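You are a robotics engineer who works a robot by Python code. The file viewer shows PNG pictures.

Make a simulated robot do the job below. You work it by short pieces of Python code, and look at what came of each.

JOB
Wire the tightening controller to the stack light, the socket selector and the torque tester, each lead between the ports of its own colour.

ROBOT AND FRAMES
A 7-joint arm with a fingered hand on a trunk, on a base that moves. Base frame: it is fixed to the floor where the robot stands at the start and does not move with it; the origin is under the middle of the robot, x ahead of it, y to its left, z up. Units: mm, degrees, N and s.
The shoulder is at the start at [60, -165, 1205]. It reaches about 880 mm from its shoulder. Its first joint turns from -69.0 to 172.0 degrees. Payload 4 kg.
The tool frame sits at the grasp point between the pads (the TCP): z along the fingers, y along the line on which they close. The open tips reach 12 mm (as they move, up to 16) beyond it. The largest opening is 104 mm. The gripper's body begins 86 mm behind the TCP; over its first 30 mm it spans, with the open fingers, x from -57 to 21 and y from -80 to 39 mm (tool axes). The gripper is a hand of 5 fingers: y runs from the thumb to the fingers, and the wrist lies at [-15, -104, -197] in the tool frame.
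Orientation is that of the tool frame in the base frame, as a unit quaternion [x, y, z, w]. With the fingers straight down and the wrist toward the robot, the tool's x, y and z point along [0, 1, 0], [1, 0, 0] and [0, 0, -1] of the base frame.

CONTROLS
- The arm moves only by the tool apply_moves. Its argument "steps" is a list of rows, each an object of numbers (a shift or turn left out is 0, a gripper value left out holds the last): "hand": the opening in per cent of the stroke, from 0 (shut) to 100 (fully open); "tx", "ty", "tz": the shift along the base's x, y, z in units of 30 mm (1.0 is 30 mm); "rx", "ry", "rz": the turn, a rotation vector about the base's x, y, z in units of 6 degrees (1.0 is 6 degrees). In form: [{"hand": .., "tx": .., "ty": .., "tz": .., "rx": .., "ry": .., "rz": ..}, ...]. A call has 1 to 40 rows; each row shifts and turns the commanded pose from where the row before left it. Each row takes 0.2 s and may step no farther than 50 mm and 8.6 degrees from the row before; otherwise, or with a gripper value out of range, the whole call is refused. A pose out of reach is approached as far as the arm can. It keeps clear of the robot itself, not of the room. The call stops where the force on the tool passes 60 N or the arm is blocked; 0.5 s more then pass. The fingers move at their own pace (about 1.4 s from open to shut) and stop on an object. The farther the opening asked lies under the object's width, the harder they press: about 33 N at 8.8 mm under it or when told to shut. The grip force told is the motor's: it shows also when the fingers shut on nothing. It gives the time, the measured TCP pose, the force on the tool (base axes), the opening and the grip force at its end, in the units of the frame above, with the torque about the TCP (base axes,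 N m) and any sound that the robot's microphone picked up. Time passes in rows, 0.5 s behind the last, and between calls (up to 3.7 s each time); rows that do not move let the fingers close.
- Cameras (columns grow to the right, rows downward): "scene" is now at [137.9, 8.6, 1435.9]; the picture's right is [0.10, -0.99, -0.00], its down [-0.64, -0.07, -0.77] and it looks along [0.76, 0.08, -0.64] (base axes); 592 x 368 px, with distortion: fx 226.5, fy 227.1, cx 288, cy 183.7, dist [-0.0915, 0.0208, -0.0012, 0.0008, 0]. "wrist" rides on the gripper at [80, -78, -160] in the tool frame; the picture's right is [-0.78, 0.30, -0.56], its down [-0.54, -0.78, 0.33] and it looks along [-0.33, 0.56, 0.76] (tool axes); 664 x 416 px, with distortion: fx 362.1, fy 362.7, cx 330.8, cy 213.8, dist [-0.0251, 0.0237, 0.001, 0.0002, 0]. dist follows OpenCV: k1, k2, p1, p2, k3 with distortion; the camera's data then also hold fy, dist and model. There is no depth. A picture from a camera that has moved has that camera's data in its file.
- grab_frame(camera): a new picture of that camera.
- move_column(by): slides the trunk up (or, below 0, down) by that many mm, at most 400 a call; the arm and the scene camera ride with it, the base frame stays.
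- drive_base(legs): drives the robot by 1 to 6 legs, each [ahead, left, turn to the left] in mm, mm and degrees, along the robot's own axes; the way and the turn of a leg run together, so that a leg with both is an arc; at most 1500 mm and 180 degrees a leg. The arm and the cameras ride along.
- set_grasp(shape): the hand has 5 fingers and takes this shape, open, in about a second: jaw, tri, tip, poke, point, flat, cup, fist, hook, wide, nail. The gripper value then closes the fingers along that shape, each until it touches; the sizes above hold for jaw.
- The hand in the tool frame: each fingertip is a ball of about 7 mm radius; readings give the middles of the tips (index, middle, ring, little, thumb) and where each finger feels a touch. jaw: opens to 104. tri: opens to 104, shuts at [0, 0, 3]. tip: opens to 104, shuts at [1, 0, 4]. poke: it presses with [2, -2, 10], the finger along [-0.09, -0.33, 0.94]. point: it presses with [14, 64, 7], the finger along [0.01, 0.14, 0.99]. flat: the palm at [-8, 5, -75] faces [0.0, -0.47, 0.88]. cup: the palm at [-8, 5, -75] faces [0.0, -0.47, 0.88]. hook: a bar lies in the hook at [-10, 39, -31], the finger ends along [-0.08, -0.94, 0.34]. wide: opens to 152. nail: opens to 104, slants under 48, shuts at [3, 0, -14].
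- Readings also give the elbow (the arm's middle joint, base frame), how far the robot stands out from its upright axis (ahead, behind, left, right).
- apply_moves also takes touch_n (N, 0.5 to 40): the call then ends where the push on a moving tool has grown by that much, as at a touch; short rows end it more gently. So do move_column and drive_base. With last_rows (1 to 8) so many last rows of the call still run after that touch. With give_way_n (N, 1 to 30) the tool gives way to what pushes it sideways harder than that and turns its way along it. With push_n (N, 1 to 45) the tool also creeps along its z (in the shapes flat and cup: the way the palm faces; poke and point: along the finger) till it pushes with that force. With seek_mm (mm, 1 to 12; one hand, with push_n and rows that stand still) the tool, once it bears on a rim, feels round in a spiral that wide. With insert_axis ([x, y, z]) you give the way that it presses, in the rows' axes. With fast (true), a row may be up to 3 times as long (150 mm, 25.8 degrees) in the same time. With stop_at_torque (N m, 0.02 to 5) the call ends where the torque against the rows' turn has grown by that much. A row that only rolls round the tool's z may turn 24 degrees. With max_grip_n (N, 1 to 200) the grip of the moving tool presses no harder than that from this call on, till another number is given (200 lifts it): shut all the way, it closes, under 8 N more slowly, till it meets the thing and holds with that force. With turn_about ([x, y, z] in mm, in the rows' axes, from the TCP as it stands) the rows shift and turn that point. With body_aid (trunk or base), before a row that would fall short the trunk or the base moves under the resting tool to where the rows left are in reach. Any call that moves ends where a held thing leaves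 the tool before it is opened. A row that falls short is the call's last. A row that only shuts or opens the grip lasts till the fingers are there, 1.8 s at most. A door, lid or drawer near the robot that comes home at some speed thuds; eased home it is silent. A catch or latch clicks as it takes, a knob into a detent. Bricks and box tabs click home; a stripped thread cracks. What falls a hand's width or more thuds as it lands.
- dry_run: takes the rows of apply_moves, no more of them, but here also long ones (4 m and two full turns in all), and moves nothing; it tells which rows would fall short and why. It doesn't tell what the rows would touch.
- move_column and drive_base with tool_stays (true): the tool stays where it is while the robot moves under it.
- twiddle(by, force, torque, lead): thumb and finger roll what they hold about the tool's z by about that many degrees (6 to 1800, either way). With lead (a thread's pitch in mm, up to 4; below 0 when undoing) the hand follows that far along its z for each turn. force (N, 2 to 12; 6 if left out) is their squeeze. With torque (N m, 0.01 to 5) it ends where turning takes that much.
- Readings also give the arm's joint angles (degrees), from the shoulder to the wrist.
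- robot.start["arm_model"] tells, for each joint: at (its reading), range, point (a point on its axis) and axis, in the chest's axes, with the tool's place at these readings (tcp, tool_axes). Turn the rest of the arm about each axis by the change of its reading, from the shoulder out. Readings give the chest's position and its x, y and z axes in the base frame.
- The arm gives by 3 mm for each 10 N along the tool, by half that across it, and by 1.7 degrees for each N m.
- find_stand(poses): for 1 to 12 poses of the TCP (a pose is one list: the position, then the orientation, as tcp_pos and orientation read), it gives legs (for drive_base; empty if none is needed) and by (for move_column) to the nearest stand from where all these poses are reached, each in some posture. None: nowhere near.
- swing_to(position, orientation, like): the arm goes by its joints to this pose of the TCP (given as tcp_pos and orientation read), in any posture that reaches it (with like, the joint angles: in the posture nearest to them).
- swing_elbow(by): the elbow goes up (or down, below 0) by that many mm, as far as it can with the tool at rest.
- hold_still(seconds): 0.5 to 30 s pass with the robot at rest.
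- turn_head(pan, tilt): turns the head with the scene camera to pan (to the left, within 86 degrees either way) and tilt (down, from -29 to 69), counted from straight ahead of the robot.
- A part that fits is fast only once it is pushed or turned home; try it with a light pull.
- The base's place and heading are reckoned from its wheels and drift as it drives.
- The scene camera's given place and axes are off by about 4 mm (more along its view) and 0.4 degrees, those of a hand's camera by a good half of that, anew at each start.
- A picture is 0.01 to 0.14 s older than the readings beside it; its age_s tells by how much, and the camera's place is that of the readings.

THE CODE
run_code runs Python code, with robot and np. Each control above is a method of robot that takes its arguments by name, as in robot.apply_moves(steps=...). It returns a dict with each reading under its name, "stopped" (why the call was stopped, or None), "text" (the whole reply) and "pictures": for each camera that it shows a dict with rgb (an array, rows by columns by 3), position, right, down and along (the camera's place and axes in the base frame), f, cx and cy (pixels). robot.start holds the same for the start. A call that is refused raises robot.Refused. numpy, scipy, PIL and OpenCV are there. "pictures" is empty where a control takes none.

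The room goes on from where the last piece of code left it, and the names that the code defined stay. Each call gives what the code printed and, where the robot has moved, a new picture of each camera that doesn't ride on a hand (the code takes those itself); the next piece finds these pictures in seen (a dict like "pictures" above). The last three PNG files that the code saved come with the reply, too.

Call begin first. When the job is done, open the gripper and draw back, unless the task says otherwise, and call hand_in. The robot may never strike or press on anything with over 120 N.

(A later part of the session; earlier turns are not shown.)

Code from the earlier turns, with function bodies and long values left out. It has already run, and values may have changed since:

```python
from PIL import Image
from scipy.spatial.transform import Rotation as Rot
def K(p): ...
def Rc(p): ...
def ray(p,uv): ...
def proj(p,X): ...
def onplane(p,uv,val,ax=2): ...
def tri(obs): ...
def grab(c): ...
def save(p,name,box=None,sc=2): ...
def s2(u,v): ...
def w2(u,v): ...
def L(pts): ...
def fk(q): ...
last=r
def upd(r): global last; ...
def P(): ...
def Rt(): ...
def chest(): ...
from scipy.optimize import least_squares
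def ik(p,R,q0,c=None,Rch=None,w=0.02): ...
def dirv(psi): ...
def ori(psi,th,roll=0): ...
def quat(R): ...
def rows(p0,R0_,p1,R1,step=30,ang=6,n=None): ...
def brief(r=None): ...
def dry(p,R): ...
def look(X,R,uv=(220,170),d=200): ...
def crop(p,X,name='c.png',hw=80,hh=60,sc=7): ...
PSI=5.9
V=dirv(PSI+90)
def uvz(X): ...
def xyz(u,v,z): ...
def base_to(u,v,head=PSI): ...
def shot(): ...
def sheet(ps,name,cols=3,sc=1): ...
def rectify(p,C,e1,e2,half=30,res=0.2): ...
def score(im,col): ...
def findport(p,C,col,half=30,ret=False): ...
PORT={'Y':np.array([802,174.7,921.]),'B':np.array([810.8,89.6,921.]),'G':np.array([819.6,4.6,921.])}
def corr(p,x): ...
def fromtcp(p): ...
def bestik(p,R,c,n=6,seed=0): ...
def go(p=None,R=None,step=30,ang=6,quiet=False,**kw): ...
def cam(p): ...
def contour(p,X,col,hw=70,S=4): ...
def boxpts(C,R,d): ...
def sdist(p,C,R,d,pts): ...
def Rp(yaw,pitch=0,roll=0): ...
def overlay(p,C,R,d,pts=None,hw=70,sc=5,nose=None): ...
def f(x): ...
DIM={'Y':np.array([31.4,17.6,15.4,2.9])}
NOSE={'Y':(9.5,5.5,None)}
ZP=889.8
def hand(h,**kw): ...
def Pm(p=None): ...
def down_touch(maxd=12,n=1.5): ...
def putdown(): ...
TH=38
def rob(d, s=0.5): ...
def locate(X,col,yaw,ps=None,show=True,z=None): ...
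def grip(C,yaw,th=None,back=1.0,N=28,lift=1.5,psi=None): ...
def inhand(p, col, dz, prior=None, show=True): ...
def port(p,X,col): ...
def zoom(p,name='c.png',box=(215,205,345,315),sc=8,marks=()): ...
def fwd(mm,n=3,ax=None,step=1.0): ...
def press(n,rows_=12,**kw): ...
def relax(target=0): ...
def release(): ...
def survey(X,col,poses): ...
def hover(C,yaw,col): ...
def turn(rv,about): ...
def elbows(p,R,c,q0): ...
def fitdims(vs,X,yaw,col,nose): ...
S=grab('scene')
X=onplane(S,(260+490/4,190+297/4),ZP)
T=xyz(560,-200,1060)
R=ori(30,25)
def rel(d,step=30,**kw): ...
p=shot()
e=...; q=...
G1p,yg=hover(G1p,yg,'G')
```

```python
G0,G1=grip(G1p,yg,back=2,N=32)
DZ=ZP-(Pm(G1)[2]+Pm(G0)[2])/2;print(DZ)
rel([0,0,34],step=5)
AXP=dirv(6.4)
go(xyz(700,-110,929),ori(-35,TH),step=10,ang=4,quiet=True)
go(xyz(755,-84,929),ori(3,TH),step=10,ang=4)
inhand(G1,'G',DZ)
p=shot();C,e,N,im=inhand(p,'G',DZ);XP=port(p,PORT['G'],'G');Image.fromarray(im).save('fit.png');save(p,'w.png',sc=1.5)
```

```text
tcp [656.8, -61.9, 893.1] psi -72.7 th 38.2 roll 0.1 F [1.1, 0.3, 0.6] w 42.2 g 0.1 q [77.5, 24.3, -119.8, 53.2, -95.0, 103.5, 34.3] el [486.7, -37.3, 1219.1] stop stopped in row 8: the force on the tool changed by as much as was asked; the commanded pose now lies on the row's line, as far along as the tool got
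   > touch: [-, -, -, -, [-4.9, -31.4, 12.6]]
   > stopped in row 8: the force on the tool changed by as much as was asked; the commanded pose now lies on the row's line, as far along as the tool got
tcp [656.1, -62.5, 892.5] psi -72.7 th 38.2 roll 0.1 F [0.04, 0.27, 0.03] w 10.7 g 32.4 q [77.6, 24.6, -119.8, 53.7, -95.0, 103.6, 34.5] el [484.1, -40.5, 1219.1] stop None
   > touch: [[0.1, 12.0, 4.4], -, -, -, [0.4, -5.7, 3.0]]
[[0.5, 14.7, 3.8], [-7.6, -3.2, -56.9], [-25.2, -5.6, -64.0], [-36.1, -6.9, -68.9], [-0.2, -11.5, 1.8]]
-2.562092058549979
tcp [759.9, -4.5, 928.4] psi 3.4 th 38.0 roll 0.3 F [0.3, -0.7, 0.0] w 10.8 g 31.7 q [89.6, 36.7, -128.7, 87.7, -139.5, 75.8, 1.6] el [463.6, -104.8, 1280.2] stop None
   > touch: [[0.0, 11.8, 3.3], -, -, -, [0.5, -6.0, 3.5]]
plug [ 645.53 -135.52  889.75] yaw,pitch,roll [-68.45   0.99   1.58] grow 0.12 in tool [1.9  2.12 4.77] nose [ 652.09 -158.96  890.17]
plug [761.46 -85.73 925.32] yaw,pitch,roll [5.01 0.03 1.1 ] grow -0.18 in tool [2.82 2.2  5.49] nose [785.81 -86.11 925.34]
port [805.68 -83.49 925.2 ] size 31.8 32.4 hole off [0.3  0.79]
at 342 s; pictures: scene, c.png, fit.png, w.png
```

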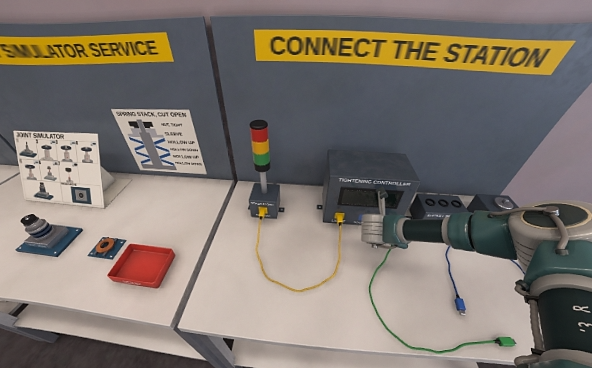

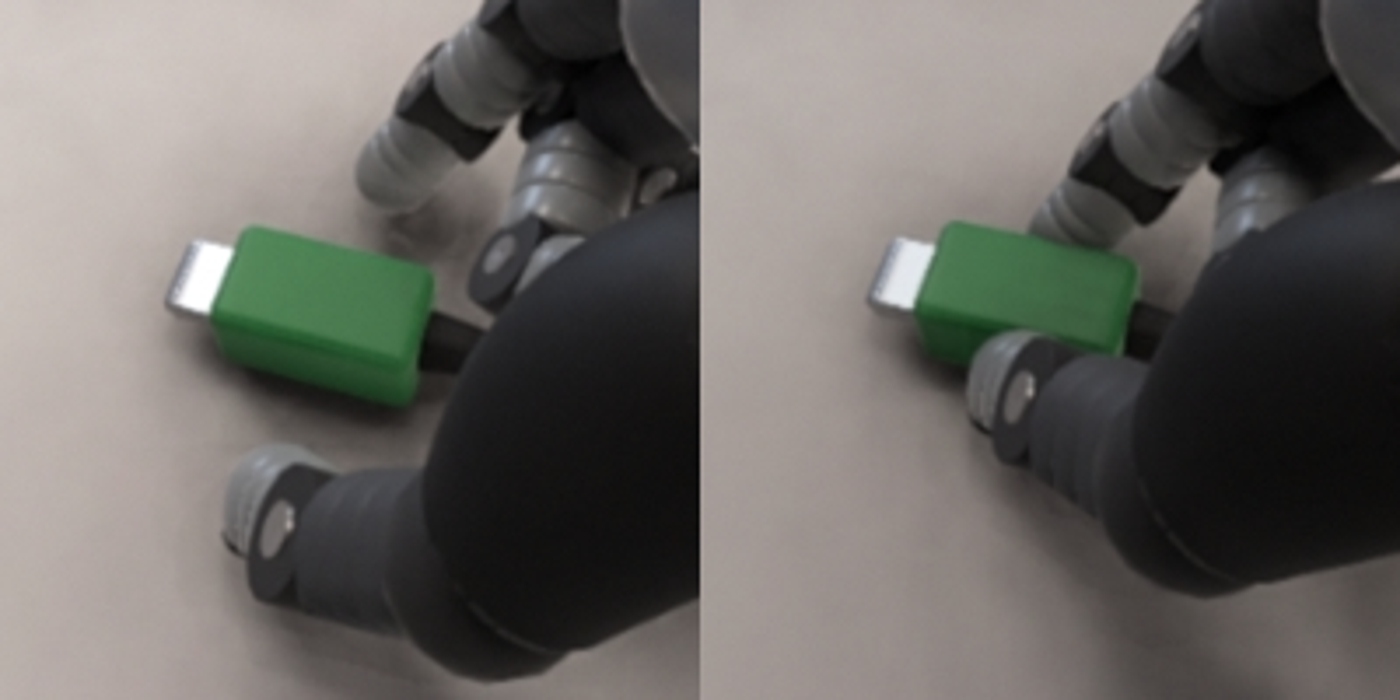

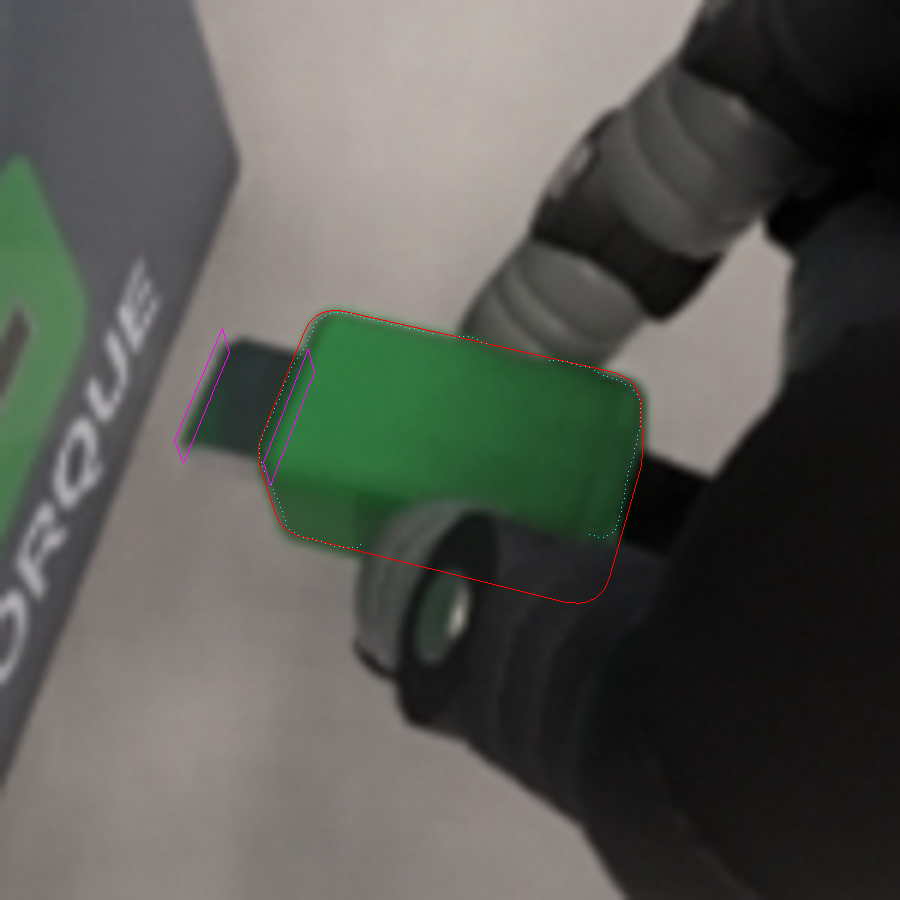

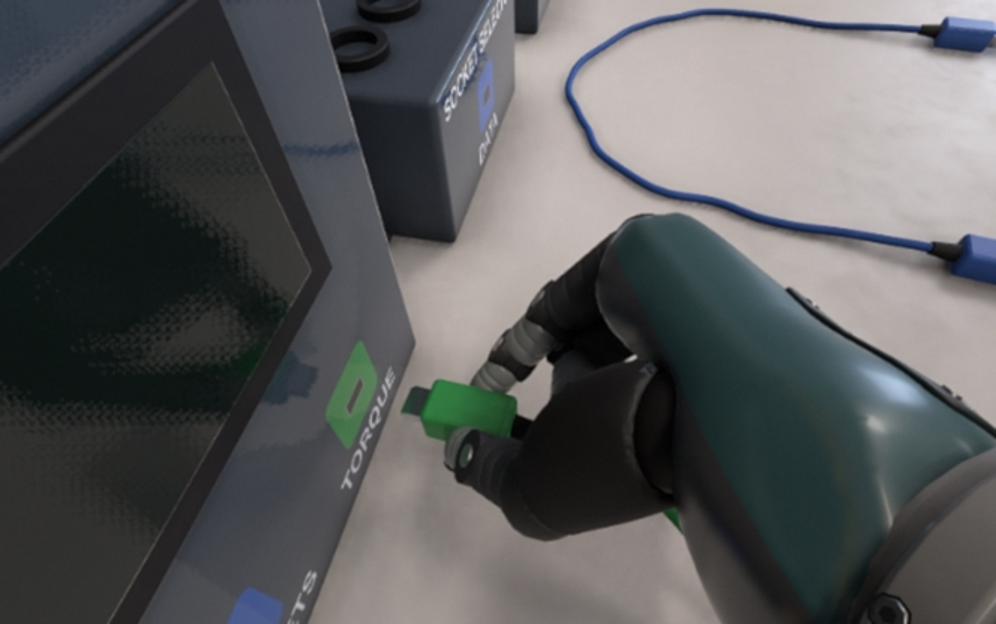

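```python
turn([0,0,6.4-e[0]],N-Pm(p))
rel(XP-7*AXP+[0,0,0.7]-N,step=4);brief()
p=shot();C,e,N,im=inhand(p,'G',DZ);XP=port(p,XP,'G');Image.fromarray(im).save('fit.png')
def marks(XP,w): return [XP+s*w/2*V-k*AXP for s in(-1,1) for k in (0,8,16)]+[XP]
zz=zoom(p,marks=marks(XP,12))
```

```text
tcp [774.2, -3.0, 929.3] psi 4.4 th 37.9 roll 0.4 F [-0.1, -0.2, 0.1] w 10.8 g 32.0 q [89.4, 35.9, -128.2, 85.0, -139.1, 73.9, -0.6] el [468.1, -101.1, 1275.3] stop None
   > touch: [[0.0, 11.7, 4.8], -, -, -, [0.3, -6.2, 3.5]]
plug [777.2  -84.59 926.91] yaw,pitch,roll [ 0.23 -1.23  1.09] grow 1.15 in tool [4.21 2.1  6.28] nose [801.42 -87.   926.39]
port [804.43 -83.46 925.2 ] size 31.0 32.8 hole off [-1.32 -1.95]
at 344 s; pictures: scene, fit.png, c.png
```

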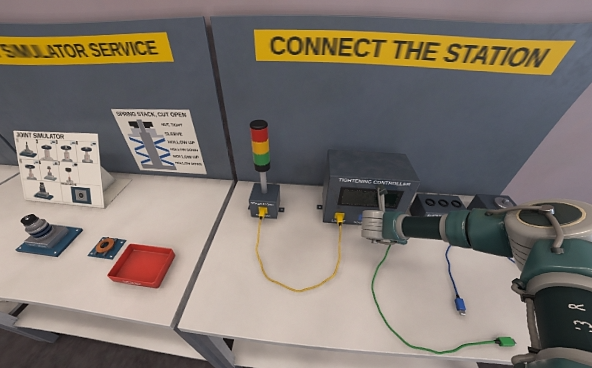

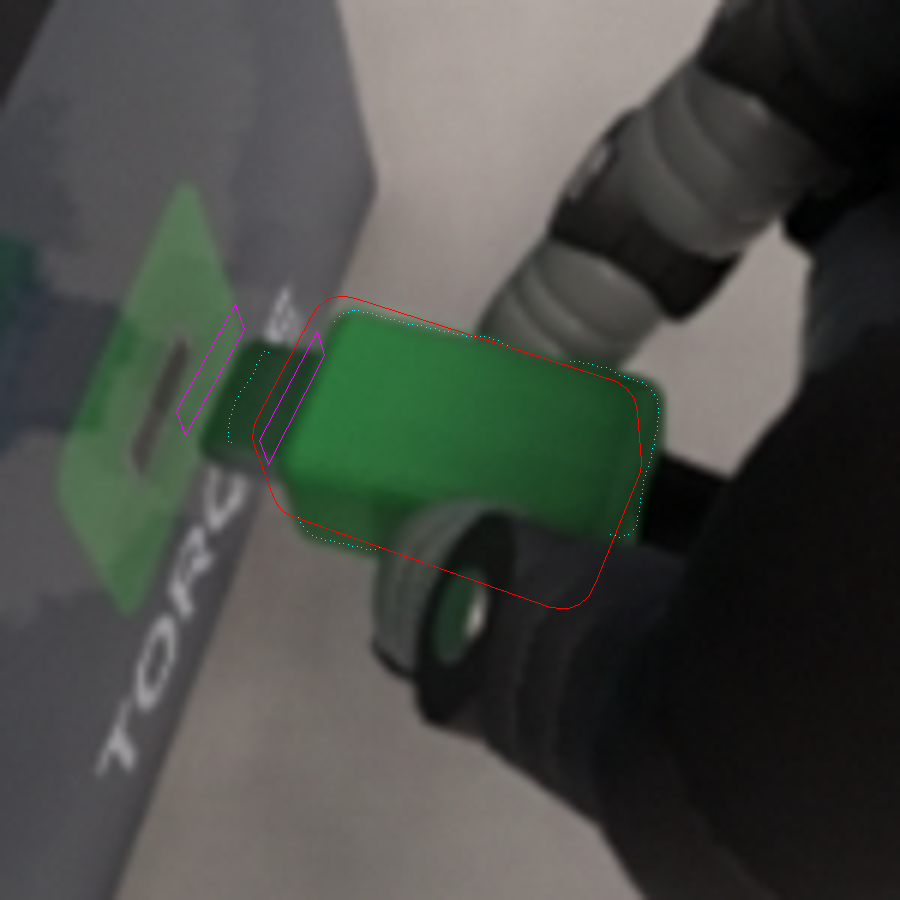

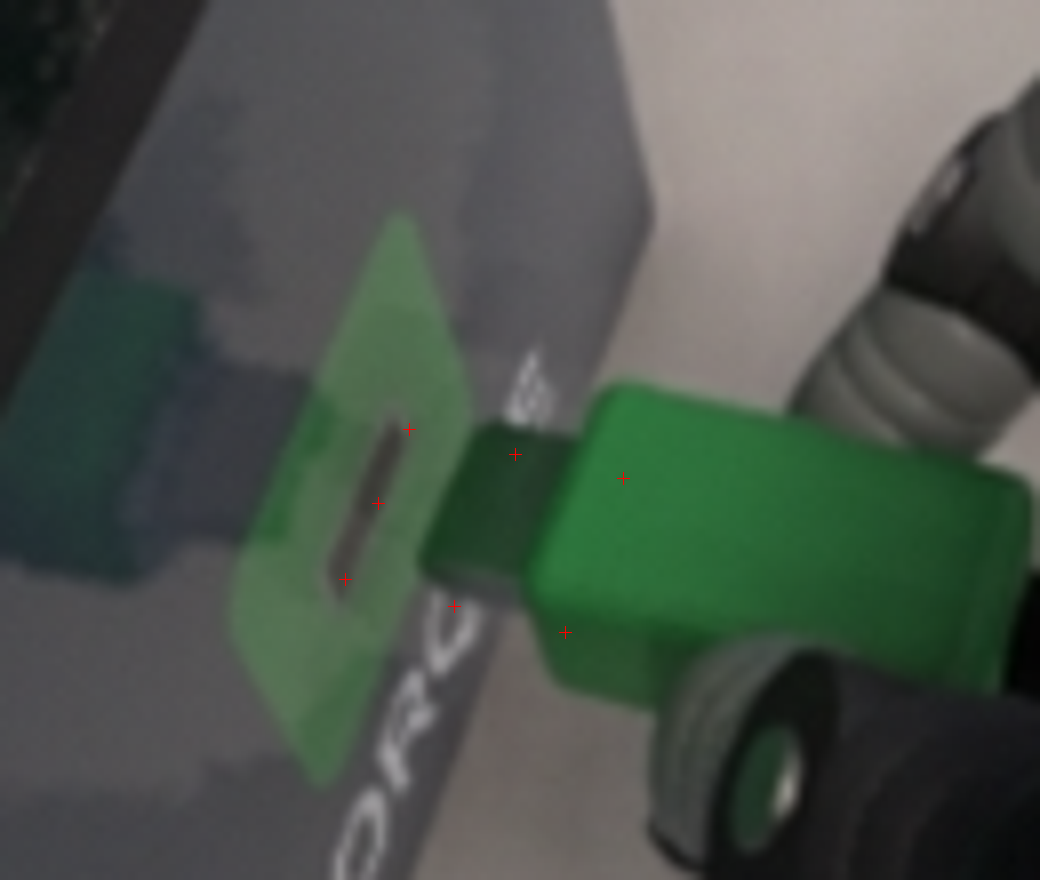

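```python
rel(1.3*V+[0,0,-0.4]);u0=uvz(Pm());print(u0)
fwd(14,2.5)
p=shot();print(uvz(Pm(p))-u0);zz=zoom(p)
```

```text
[769.68 -81.38 927.64]
tcp [780.4, -1.5, 930.0] psi 4.4 th 38.1 roll 0.3 F [0.5, 0.3, 0.1] w 11.3 g 31.8 q [89.0, 34.9, -127.8, 83.2, -138.6, 73.3, -1.3] el [471.7, -95.6, 1270.4] stop stopped in row 10: the force on the tool changed by as much as was asked; the commanded pose now lies on the row's line, as far along as the tool got
   > touch: [[-0.5, 12.7, 4.4], -, -, -, [0.8, -6.2, 2.5]]
   > stopped in row 10: the force on the tool changed by as much as was asked; the commanded pose now lies on the row's line, as far along as the tool got
uvz [776.11 -81.71 930.  ] F uvz [0.53 0.25 0.1 ]
[ 7.54 -0.55  1.4 ]
at 347 s; pictures: scene, c.png
```

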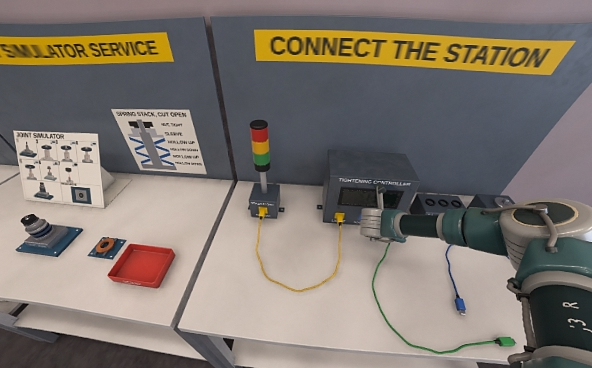

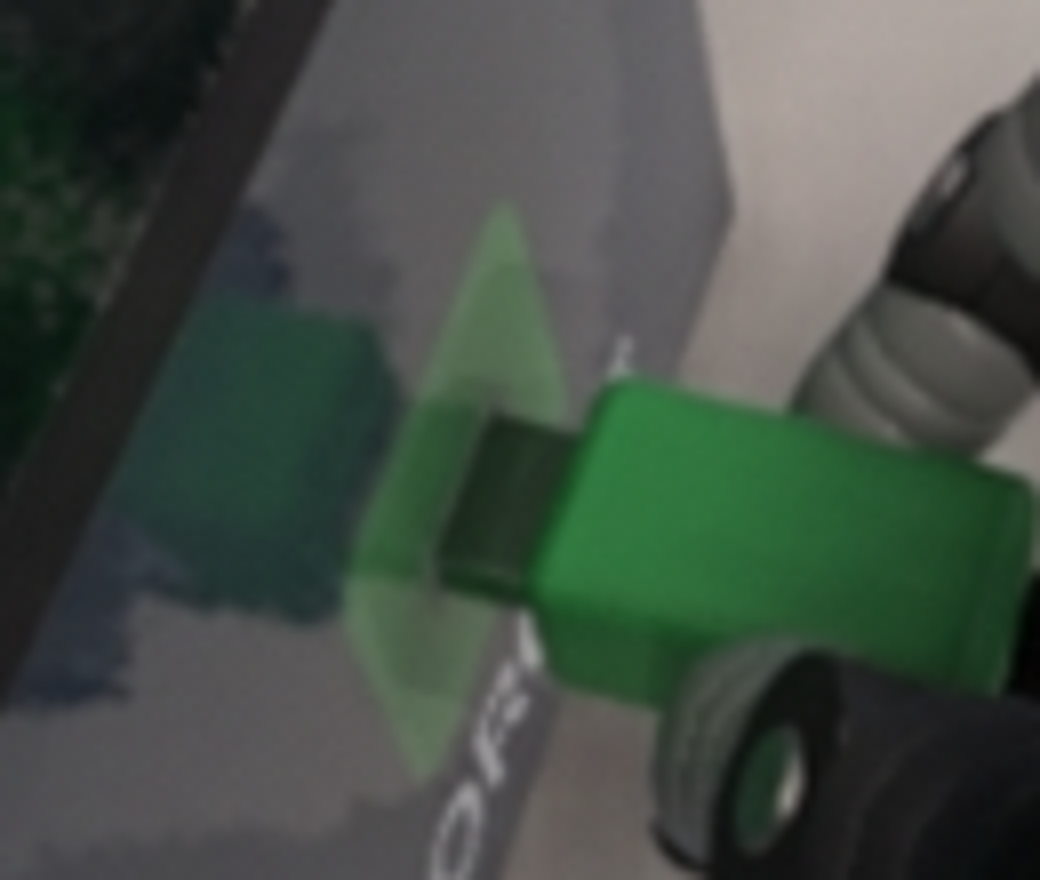

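```python
press(8,6);print(uvz(Pm())-u0)
press(16,14)
p=shot();print(uvz(Pm(p))-u0);zz=zoom(p)
```

```text
tcp [783.7, -0.1, 928.5] psi 4.3 th 37.6 roll 0.2 F [-4.88, -0.47, 0.64] w 11.5 g 32.3 q [88.8, 34.4, -127.6, 81.8, -138.1, 72.9, -2.1] el [472.0, -92.7, 1273.8] stop None
   > touch: [[-0.7, 12.0, 3.8], -, -, -, [-0.5, -6.2, 3.6]]
uvz [779.54 -80.66 928.5 ] F uvz [-4.9   0.03  0.64] T [0.02, -0.02, 0.01]
[ 9.27 -0.43  1.16]
tcp [789.1, -0.9, 929.0] psi 4.4 th 37.9 roll 0.2 F [-12.5, -2.09, 2.38] w 12.6 g 31.9 q [88.3, 33.6, -127.3, 79.6, -137.6, 72.0, -3.2] el [473.5, -88.6, 1271.7] stop None
   > touch: [[0.5, 11.7, 3.7], -, -, -, [0.2, -5.3, 2.8]]
   > heard: snap
uvz [784.83 -82.01 929.  ] F uvz [-12.65  -0.79   2.38] T [-0.05, 0.03, -0.06]
[15.25 -0.6   0.97]
at 351 s; pictures: scene, c.png
```

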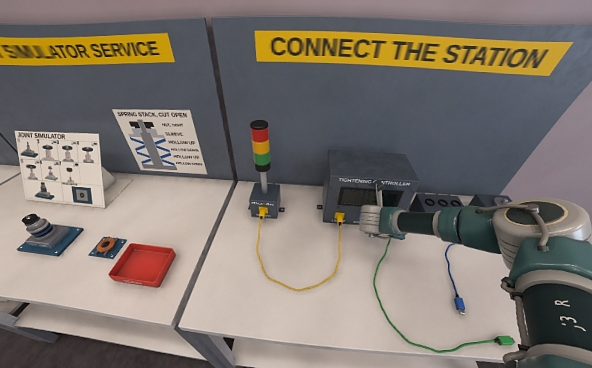

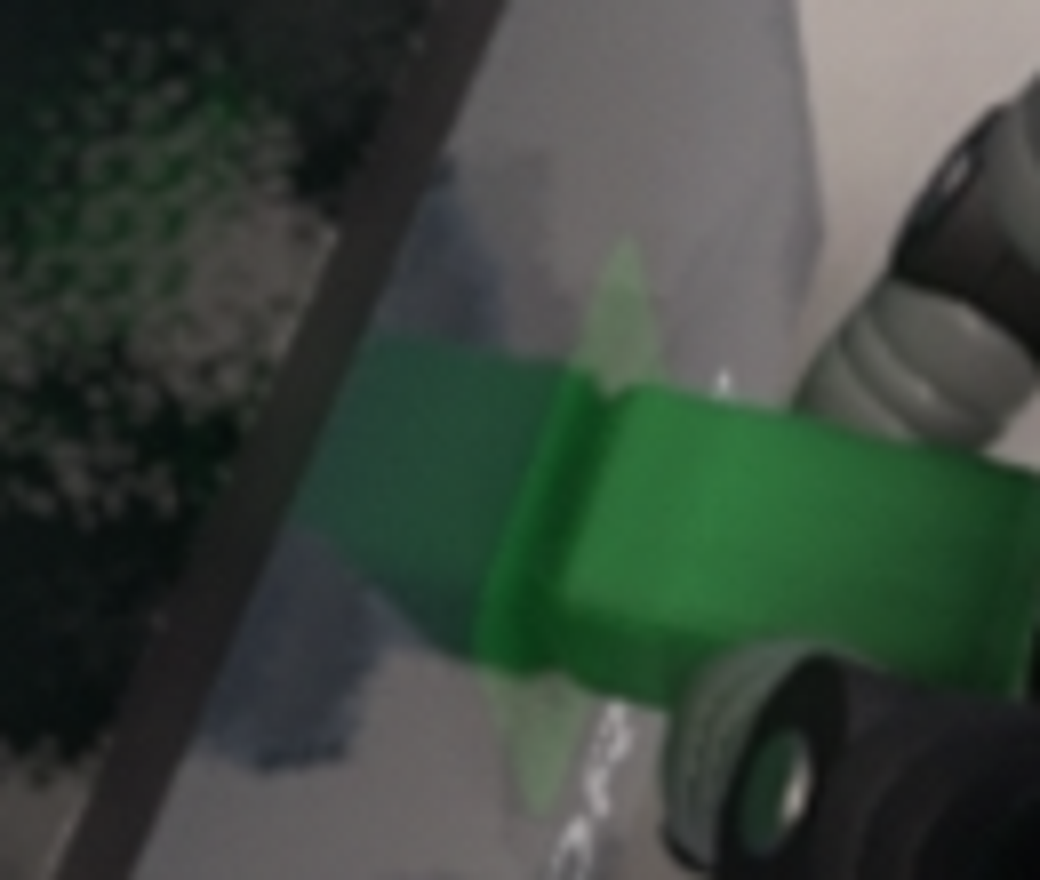

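```python
press(16,5);print(uvz(Pm())-u0)
relax(3);release()
p=shot();save(p,'w.png',sc=1.5)
go(xyz(640,-200,1000),ori(20,25),quiet=True)
base_to(85,50)
BV=[]
for a,o in [((540,-310,945),(90,0)),((520,-290,945),(50,10)),((560,-300,925),(110,0))]:
    go(xyz(*a),ori(*o));BV.append(shot())
xb=fitdims(BV,xyz(533,-245,890),-175,'B',(12,12,8.5))
```

```text
tcp [789.2, -0.9, 929.1] psi 4.5 th 37.7 roll 0.3 F [-15.05, -1.06, 3.67] w 12.6 g 31.3 q [88.3, 33.5, -127.3, 79.6, -137.5, 71.9, -3.3] el [473.5, -88.6, 1271.7] stop None
   > touch: [[0.0, 11.8, 3.5], -, -, -, [0.2, -5.8, 1.6]]
uvz [784.93 -82.02 929.1 ] F uvz [-15.08   0.49   3.67] T [-0.01, 0.03, -0.06]
[15.16 -0.42  0.95]
F [ 1.82 -1.54 -0.42] pos [783.08 -80.36 928.08]
F [ 0.7  -0.04  0.88] pos [783.32 -80.72 928.01]
tcp [730.9, -6.0, 979.0] psi 4.6 th 38.1 roll 0.4 F [0.1, -0.9, 1.0] w 42.9 g 0.0 q [95.9, 42.9, -127.7, 100.1, -139.7, 81.7, 0.2] el [446.7, -136.7, 1304.4] stop None
base [81.3, 60.7, 6.7] [87.11 52.02  0.  ] None
tcp [568.0, -253.2, 947.3] psi 90.2 th -0.2 roll -0.2 F [0.5, 0.4, 0.0] w 42.9 g 0.0 q [98.0, 88.4, -126.6, 118.2, -140.8, 40.8, -117.6] el [223.6, -430.1, 1284.0] stop None
tcp [548.0, -235.4, 944.7] psi 49.8 th 10.0 roll 0.0 F [-0.2, -0.1, -0.3] w 42.9 g 0.1 q [91.3, 83.1, -124.1, 126.8, -153.5, 65.5, -62.5] el [260.6, -422.3, 1281.9] stop None
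tcp [587.1, -238.8, 924.2] psi 109.8 th 0.1 roll -0.1 F [0.1, 0.4, 0.2] w 42.9 g 0.1 q [93.3, 83.7, -124.7, 108.8, -121.6, 25.6, -149.4] el [251.7, -425.2, 1285.0] stop None
[ 555.85 -188.29  890.16 -182.41   32.49   17.82   15.89    3.63] [ 533.55 -244.43  890.16]
at 378 s; pictures: scene, w.png, fit.png
```

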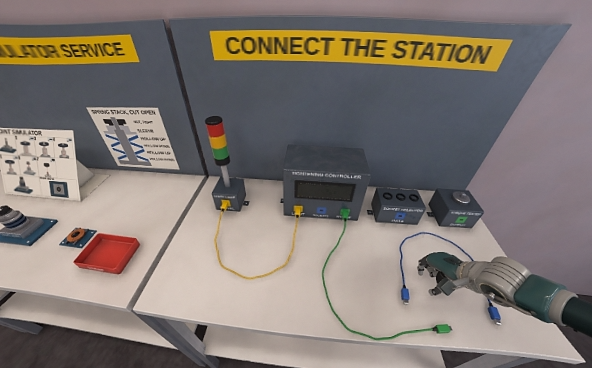

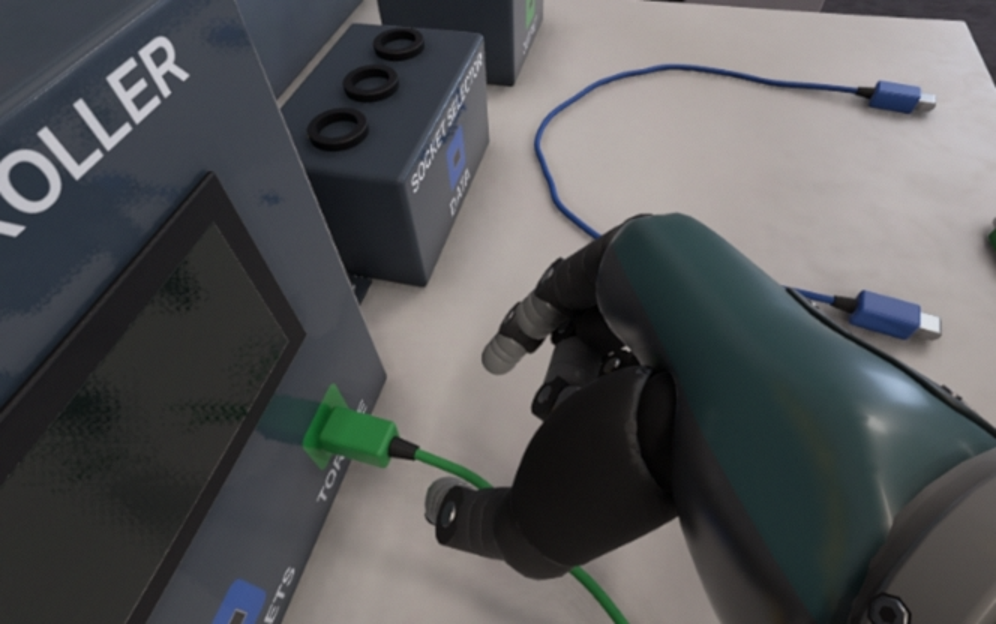

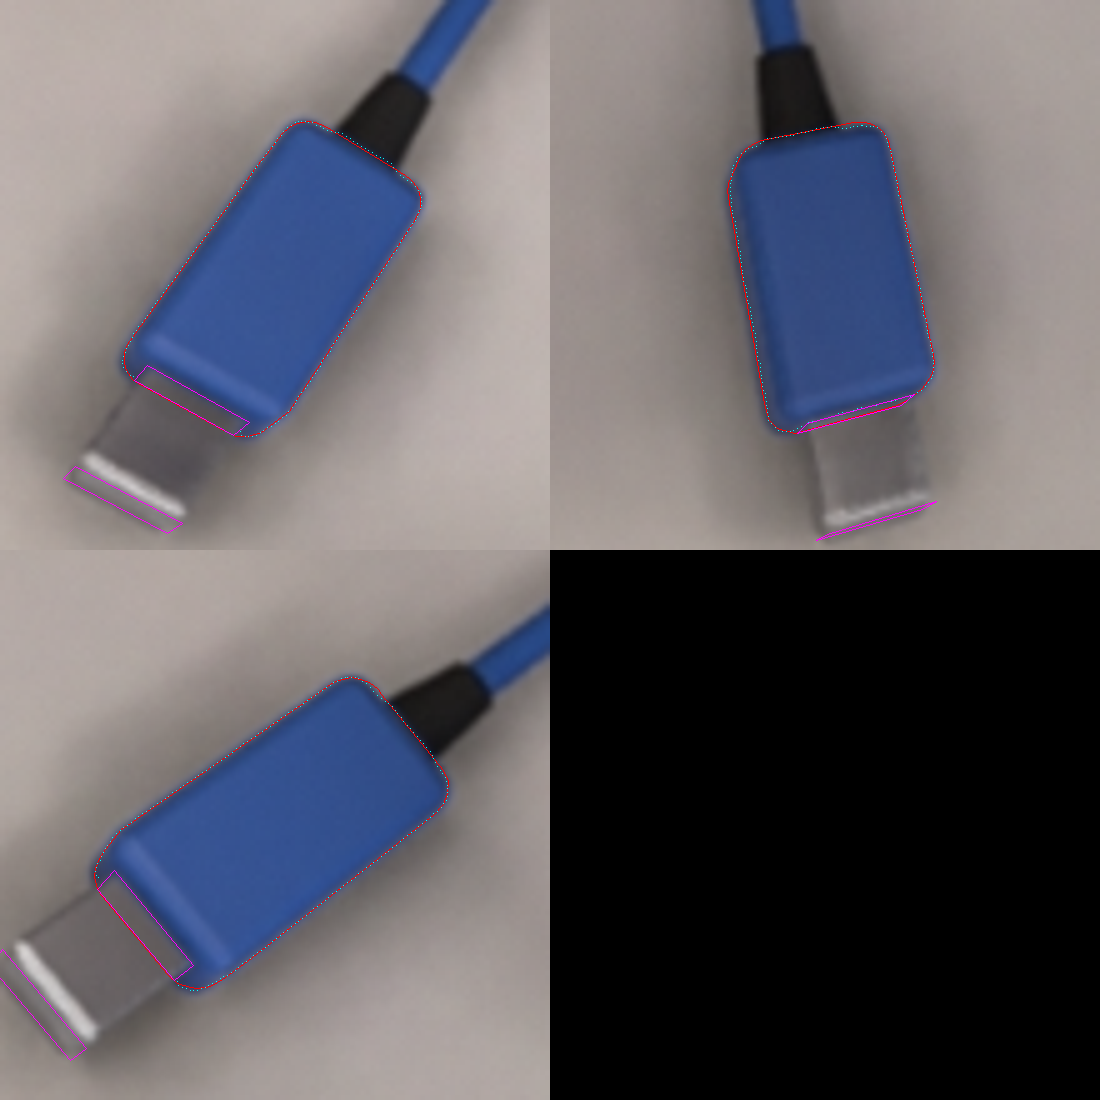

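```python
DIM['B']=np.array([32.2,17.8,15.8,3.4]);NOSE['B']=(11.2,12,8.5);B1=xb[:3].copy();yb=xb[3]+360
go(P()+[0,0,60],ori(90,0),quiet=True);go(xyz(560,-250,1120),ori(90,20))
base_to(100,-20)
for z in (1300,1240):
  print('trunk',z);q=np.array([70,45,-105,60,135,-90,-80.])
  for a,ps,bv in [((560,-248,945),178,-20),((533,-244,892),178,-20),((533,-244,950),178,-20),((545,-170,955),135,-20),((570,-90,960),95,-20),((570,-90,960),95,300),((590,-10,960),60,300),((680,5,945),20,300),((790,0,929),3,300)]:
    q,e,pts=ik(xyz(*a),ori(ps,TH),q,c=xyz(100,bv,z),Rch=Rp(PSI),w=0.01);print(a,ps,bv,q.round(),round(e,1),uvz(pts[3]).round(),uvz(pts[5]).round())
```

```text
tcp [582.9, -190.4, 1119.0] psi 90.1 th 19.9 roll -0.2 F [-0.1, 0.0, 0.3] w 42.9 g 0.0 q [104.5, 93.0, -102.6, 121.4, -99.1, 51.4, -135.1] el [201.9, -436.1, 1290.0] stop None
base [101.5, -11.7, 6.4] [ 99.76 -22.07   0.  ] None
trunk 1300
(560, -248, 945) 178 -20 [  74.   47. -102.   61.  140.  -86.  -68.] 0.0 [ 393. -421. 1230.] [ 678. -370. 1091.]
(533, -244, 892) 178 -20 [  69.   47. -103.   62.  140.  -81.  -72.] 0.0 [ 384. -422. 1208.] [ 651. -366. 1038.]
(533, -244, 950) 178 -20 [  75.   52. -102.   70.  139.  -82.  -65.] 0.0 [ 373. -442. 1237.] [ 651. -366. 1096.]
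(545, -170, 955) 135 -20 [  76.   66. -106.   98.  141.  -37.  -34.] 0.0 [ 309. -487. 1256.] [ 548. -339. 1101.]
(570, -90, 960) 95 -20 [ 102.   49. -146.  120.  163.   28.  -16.] 0.0 [ 387. -435. 1332.] [ 464. -222. 1106.]
(570, -90, 960) 95 300 [  89.   86. -124.   87.  163.  -31.  -42.] 0.0 [ 200. -203. 1288.] [ 464. -222. 1106.]
(590, -10, 960) 60 300 [ 103.   82. -146.  115.  163.   28.  -18.] 14.5 [ 218. -200. 1297.] [ 419.  -61. 1089.]
(680, 5, 945) 20 300 [  8.  14.  -1. 107. 163.  74. -88.] 0.0 [227.  52. 977.] [ 525.   74. 1091.]
(790, 0, 929) 3 300 [ 30.   7.  -5.  74. 146.  75. -70.] 0.0 [ 347.   96. 1019.] [ 662.  111. 1075.]
trunk 1240
(560, -248, 945) 178 -20 [  80.   51. -101.   67.  140.  -88.  -62.] 0.0 [ 383. -437. 1198.] [ 678. -370. 1091.]
(533, -244, 892) 178 -20 [  75.   52. -103.   71.  139.  -82.  -65.] 0.0 [ 373. -442. 1179.] [ 651. -366. 1038.]
(533, -244, 950) 178 -20 [  81.   56. -102.   76.  140.  -85.  -59.] 0.0 [ 362. -455. 1204.] [ 651. -366. 1096.]
(545, -170, 955) 135 -20 [  83.   69. -105.  103.  136.  -41.  -24.] 0.0 [ 294. -496. 1218.] [ 548. -339. 1101.]
(570, -90, 960) 95 -20 [ 46.  64. -66. 126.  41. -40.  84.] 0.0 [ 281. -484. 1132.] [ 463. -221. 1106.]
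(570, -90, 960) 95 300 [ -5.  54.  22.  92.  93. -70.   0.] 0.0 [ 159. -144. 1045.] [ 464. -222. 1106.]
(590, -10, 960) 60 300 [ -5.  28.  23. 122.  39. -73.  47.] 0.0 [152. -33. 944.] [ 427.  -57. 1106.]
(680, 5, 945) 20 300 [ 13.   9.   5. 112. -18. -82.  81.] 0.0 [256.  83. 918.] [ 525.   74. 1091.]
(790, 0, 929) 3 300 [ 33.   4.  -1.  80. -36. -80. 101.] 0.0 [361. 113. 967.] [ 662.  111. 1075.]
at 382 s; pictures: scene
```

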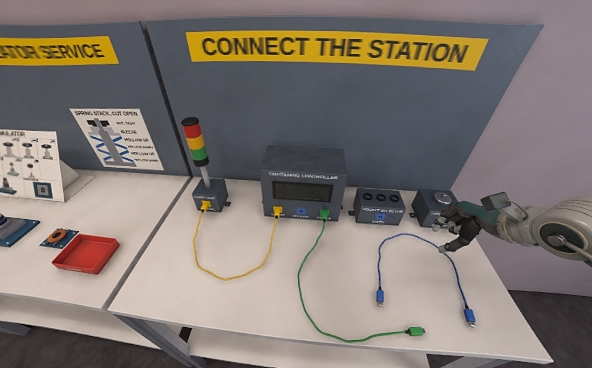

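```python
def trace(way,z,q,q3=-100,n=6):
    q=np.array(q,float)
    for (a0,a1) in zip(way[:-1],way[1:]):
        for t in np.linspace(0,1,n+1)[1:]:
            a=np.array(a0)*(1-t)+np.array(a1)*t
            c=xyz(100,a[5],z);pl=Rp(PSI).T@(xyz(*a[:3])-c);Rl=Rp(PSI).T@ori(a[3],a[4])
            def f(q):
                t_,Rq,_=fk(q);return np.r_[t_-pl,200*Rot.from_matrix(Rq@Rl.T).as_rotvec(),q[2]-q3]
            s=least_squares(f,q);q=s.x
            if round(t*n)%2==0: print('  ',a.round(),q.round(),round(np.linalg.norm(s.fun),1),uvz(fk(q)[2][3]@Rp(PSI).T+c).round())
way=[(533,-244,892,178,38,-20),(533,-244,960,178,38,-20),(545,-170,965,135,25,-20),(580,-90,965,90,22,-20),(580,-90,965,90,22,300),(610,0,960,45,30,300),(790,0,929,3,38,300)]
for z in (1240,1180):
    print(z);trace(way,z,[75,52,-103,71,139,-82,-65])
```

```text
1240
   [ 533. -244.  915.  178.   38.  -20.] [  76.   54. -100.   73.  138.  -84.  -62.] 0.0 [ 367. -448. 1185.]
   [ 533. -244.  937.  178.   38.  -20.] [  79.   55. -100.   75.  139.  -85.  -60.] 0.0 [ 363. -453. 1195.]
   [ 533. -244.  960.  178.   38.  -20.] [  81.   56. -100.   77.  139.  -86.  -58.] 0.0 [ 360. -457. 1205.]
   [ 537. -219.  962.  164.   34.  -20.] [  82.   63. -100.   89.  138.  -70.  -47.] 0.0 [ 327. -479. 1213.]
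   [ 541. -195.  963.  149.   29.  -20.] [  83.   69. -100.  101.  130.  -53.  -32.] 0.0 [ 299. -494. 1218.]
   [ 545. -170.  965.  135.   25.  -20.] [  83.   72. -100.  112.  111.  -39.   -6.] 0.0 [ 281. -502. 1221.]
   [ 557. -143.  965.  120.   24.  -20.] [  82.   71. -100.  120.   81.  -33.   33.] 0.0 [ 288. -499. 1219.]
   [ 568. -117.  965.  105.   23.  -20.] [  81.   66. -100.  125.   51.  -41.   74.] 0.0 [ 313. -487. 1213.]
   [580. -90. 965.  90.  22. -20.] [  81.   57. -100.  128.   36.  -57.  101.] 0.0 [ 356. -460. 1206.]
   [580. -90. 965.  90.  22.  87.] [  81.   75. -100.  126.   46.  -44.   83.] 0.0 [ 264. -401. 1221.]
   [580. -90. 965.  90.  22. 193.] [  82.   87. -100.  117.   68.  -33.   53.] 0.0 [ 195. -310. 1232.]
   [580. -90. 965.  90.  22. 300.] [  83.   92. -100.  103.   99.  -32.   16.] 0.0 [ 163. -205. 1236.]
   [590. -60. 963.  75.  25. 300.] [  81.   92. -100.  112.   65.  -31.   63.] 0.0 [ 168. -205. 1235.]
   [600. -30. 962.  60.  27. 300.] [  79.   88. -100.  119.   39.  -42.  102.] 0.0 [ 190. -204. 1231.]
   [610.   0. 960.  45.  30. 300.] [  78.   80. -100.  124.   27.  -60.  128.] 0.0 [ 233. -196. 1220.]
   [670.   0. 950.  31.  33. 300.] [  78.   68. -100.  114.   26.  -70.  142.] 0.0 [ 302. -172. 1206.]
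   [730.   0. 939.  17.  35. 300.] [  78.   55. -100.  100.   29.  -77.  153.] 0.0 [ 366. -131. 1194.]
   [790.   0. 929.   3.  38. 300.] [  78.   41. -100.   80.   32.  -82.  160.] 0.0 [ 422.  -72. 1181.]
1180
   [ 533. -244.  915.  178.   38.  -20.] [  83.   57. -100.   78.  139.  -87.  -57.] 0.0 [ 358. -459. 1152.]
   [ 533. -244.  937.  178.   38.  -20.] [  85.   58. -100.   79.  140.  -88.  -54.] 0.0 [ 355. -462. 1161.]
   [ 533. -244.  960.  178.   38.  -20.] [  88.   58. -100.   80.  141.  -90.  -53.] 0.0 [ 352. -464. 1170.]
   [ 537. -219.  962.  164.   34.  -20.] [  89.   65. -100.   91.  139.  -74.  -42.] 0.0 [ 320. -485. 1175.]
   [ 541. -195.  963.  149.   29.  -20.] [  91.   70. -100.  103.  131.  -58.  -27.] 0.0 [ 291. -499. 1179.]
   [ 545. -170.  965.  135.   25.  -20.] [  92.   73. -100.  115.  113.  -45.   -2.] 0.0 [ 274. -505. 1181.]
   [ 557. -143.  965.  120.   24.  -20.] [  92.   72. -100.  122.   89.  -40.   33.] 0.0 [ 281. -502. 1181.]
   [ 568. -117.  965.  105.   23.  -20.] [  92.   67. -100.  128.   62.  -45.   70.] 0.0 [ 308. -491. 1181.]
   [580. -90. 965.  90.  22. -20.] [  92.   58. -100.  131.   47.  -60.   99.] 0.0 [ 354. -464. 1183.]
   [580. -90. 965.  90.  22.  87.] [  92.   77. -100.  128.   58.  -49.   77.] 0.0 [ 256. -404. 1180.]
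   [580. -90. 965.  90.  22. 193.] [  93.   89. -100.  120.   77.  -42.   49.] 0.0 [ 183. -311. 1178.]
   [580. -90. 965.  90.  22. 300.] [  94.   95. -100.  105.   98.  -43.   19.] 0.0 [ 151. -205. 1176.]
   [590. -60. 963.  75.  25. 300.] [  92.   94. -100.  114.   73.  -41.   57.] 0.0 [ 154. -205. 1176.]
   [600. -30. 962.  60.  27. 300.] [  90.   90. -100.  122.   51.  -49.   93.] 0.0 [ 176. -205. 1177.]
   [610.   0. 960.  45.  30. 300.] [  89.   83. -100.  127.   38.  -64.  121.] 0.0 [ 221. -199. 1175.]
   [670.   0. 950.  31.  33. 300.] [  87.   70. -100.  117.   34.  -74.  137.] 0.0 [ 294. -177. 1170.]
   [730.   0. 939.  17.  35. 300.] [  86.   57. -100.  103.   34.  -81.  148.] 0.0 [ 360. -138. 1162.]
   [790.   0. 929.   3.  38. 300.] [  85.   43. -100.   85.   37.  -86.  157.] 0.0 [ 419.  -82. 1153.]
at 382 s; pictures: none, as the robot has not moved
```

```python
go(xyz(550,-260,1160),ori(100,20),quiet=True)
r=upd(robot.move_column(by=1220-last['chest position'][2],tool_stays=True));brief()
T=xyz(540,-260,1150);R=ori(130,25)
q,e,pts=ik(T,R,[100,75,-100,100,110,-60,0]);print(q,e)
r=upd(robot.swing_to(position=[float(a) for a in T],orientation=quat(R),like=[float(a) for a in q]));brief();print(last['chest position'])
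print(dry(B1-27*dirv(yb)+[0,0,55],ori(yb,TH)))
```

```text
tcp [573.4, -201.1, 1161.3] psi 99.7 th 20.0 roll -0.1 F [0.1, -0.5, -0.5] w 42.9 g 0.1 q [112.8, 86.3, -89.9, 123.2, -84.3, 67.5, -137.0] el [255.1, -500.0, 1239.3] stop None
[108.35  82.98 -91.95 108.93 123.   -69.06   0.44] 0.0018016941864750387
tcp [563.0, -202.4, 1148.9] psi 130.0 th 25.0 roll 0.2 F [-0.8, 0.2, -0.5] w 42.9 g 0.0 q [90.3, 83.2, -73.6, 109.6, 120.9, -70.1, 1.2] el [280.2, -492.5, 1235.8] stop None
[102.7, -15.7, 1230.0]
every row is in reach
fingertips at the last pose, as now bent (base frame): [[582.0, -162.0, 943.0], [619.0, -195.0, 978.0], [637.0, -199.0, 974.0], [650.0, -201.0, 973.0], [580.0, -219.0, 944.0]]
at 390 s; pictures: scene
```

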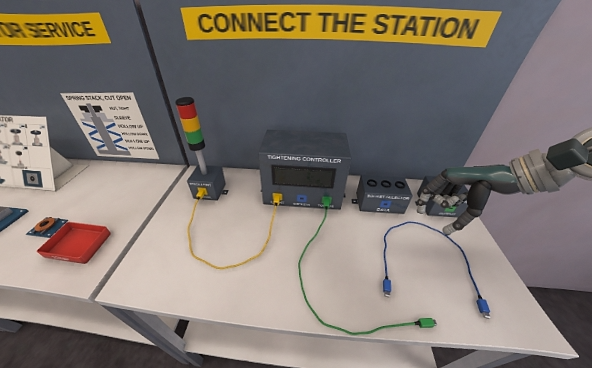

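```python
go(xyz(555,-250,1020),ori(165,33),quiet=True)
B1,yb=hover(B1,yb,'B')
def drypath(way):
    st=[];p0,R0_=P(),Rt()
    for a in way:
        p1,R1=xyz(*a[:3]),ori(a[3],a[4]);st+=rows(p0,R0_,p1,R1,step=60,ang=12);p0,R0_=p1,R1
    print(len(st),robot.dry_run(steps=st)['text'])
drypath([(533,-244,892,178,38),(533,-244,960,178,38),(545,-170,965,135,25),(580,-90,965,90,22)])
```

```text
tcp [582.4, -189.3, 916.1] psi 177.9 th 37.9 roll 0.3 F [0.7, 0.3, -0.4] w 42.9 g 0.0 q [69.8, 52.8, -84.3, 69.5, 130.7, -91.3, -56.9] el [418.0, -400.2, 1148.7] stop None
plug [ 556.22 -188.14  889.8 ] [ 533.93 -244.32  889.8 ] yaw 177.1 med res 0.35
11 every row is in reach
fingertips at the last pose, as now bent (base frame): [[614.0, -29.0, 961.0], [582.0, -57.0, 1005.0], [579.0, -74.0, 1006.0], [578.0, -87.0, 1009.0], [557.0, -29.0, 962.0]]
at 394 s; pictures: scene, w.png, fit.png
```

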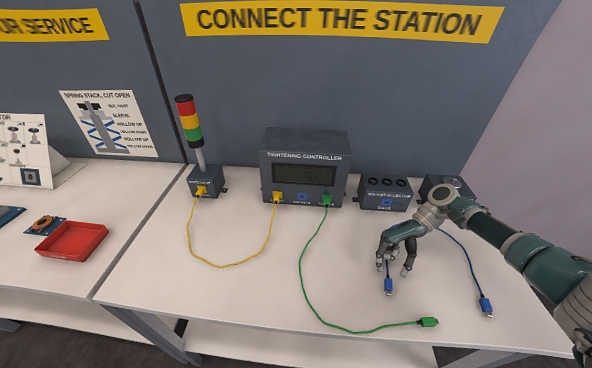

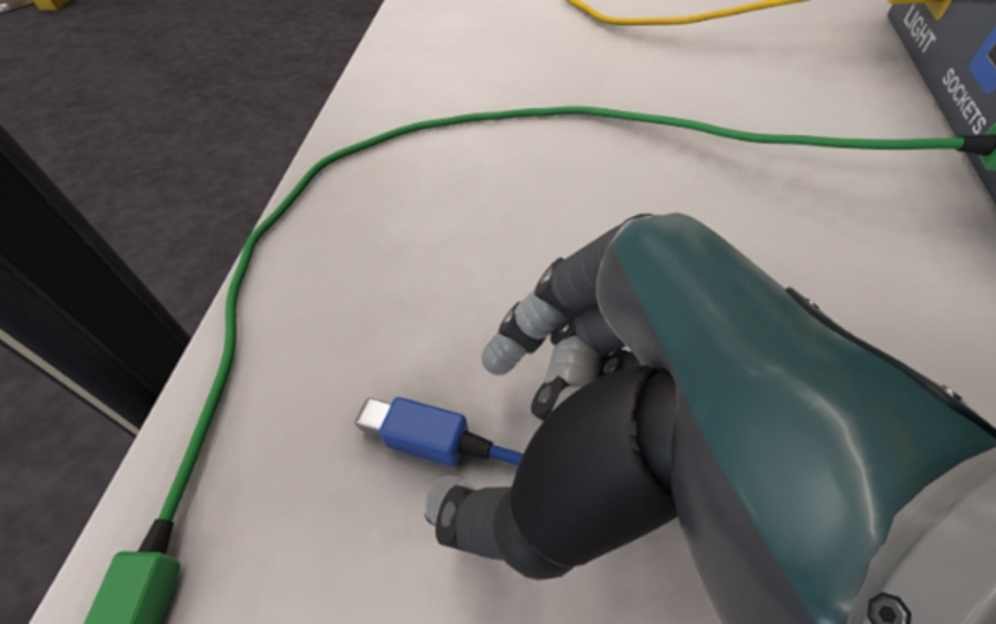

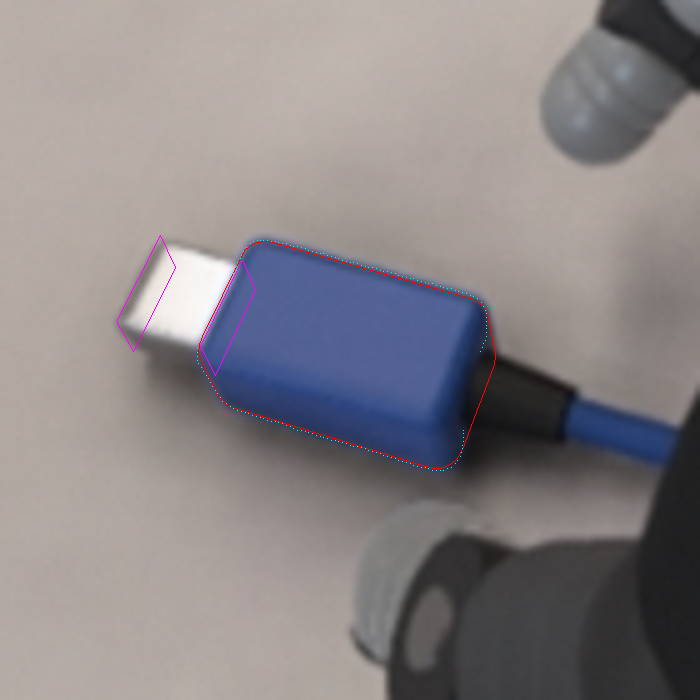

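```python
G0,G1=grip(B1,yb,back=2,N=32)
DZ=ZP-(Pm(G1)[2]+Pm(G0)[2])/2;print(DZ);inhand(G1,'B',DZ)
rel([0,0,30],step=5);rel([0,0,30],step=10)
go(xyz(540,-170,960),ori(135,25),step=12,ang=3)
go(xyz(560,-80,960),ori(90,22),step=12,ang=3)
p=shot();save(p,'w.png',sc=1.5)
```

```text
tcp [561.0, -187.9, 893.0] psi 177.0 th 38.2 roll -0.2 F [-0.2, 0.2, -0.7] w 43.2 g 0.0 q [65.8, 55.0, -83.5, 73.4, 130.3, -87.5, -57.3] el [403.9, -410.1, 1135.4] stop stopped in row 8: the force on the tool changed by as much as was asked; the commanded pose now lies on the row's line, as far along as the tool got
   > stopped in row 8: the force on the tool changed by as much as was asked; the commanded pose now lies on the row's line, as far along as the tool got
tcp [562.2, -187.7, 893.9] psi 177.0 th 38.2 roll -0.2 F [-0.16, -0.2, 0.33] w 11.4 g 31.7 q [65.9, 55.1, -83.4, 73.5, 130.3, -87.5, -57.1] el [403.1, -411.3, 1136.8] stop None
   > touch: [[0.7, 10.5, 3.2], -, -, -, [-0.6, -7.4, 2.2]]
[[0.2, 14.5, 4.6], [-9.6, -3.3, -55.6], [-24.6, -8.0, -64.5], [-35.8, -7.5, -69.0], [0.1, -12.4, 1.9]]
-3.7889122352917184
plug [ 533.79 -242.44  889.74] yaw,pitch,roll [182.88   2.18   1.01] grow 0.01 in tool [1.8  1.26 6.28] nose [ 506.54 -241.01  890.78]
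tcp [554.3, -116.2, 960.7] psi 135.0 th 24.8 roll 0.0 F [-0.4, -0.4, -1.1] w 11.4 g 32.1 q [70.3, 74.3, -83.2, 115.6, 105.0, -43.9, -0.6] el [320.4, -475.1, 1187.7] stop None
   > touch: [[-0.6, 10.6, 4.1], -, -, -, [-0.3, -6.8, 1.9]]
tcp [564.8, -20.9, 959.8] psi 90.2 th 22.1 roll 0.2 F [0.6, -0.6, 0.0] w 12.3 g 32.4 q [67.8, 57.4, -83.7, 133.5, 35.9, -67.0, 97.6] el [398.8, -421.2, 1148.6] stop None
   > touch: [[1.6, 11.6, 3.7], -, -, -, [0.9, -6.6, 2.8]]
at 412 s; pictures: scene, c.png, w.png
```

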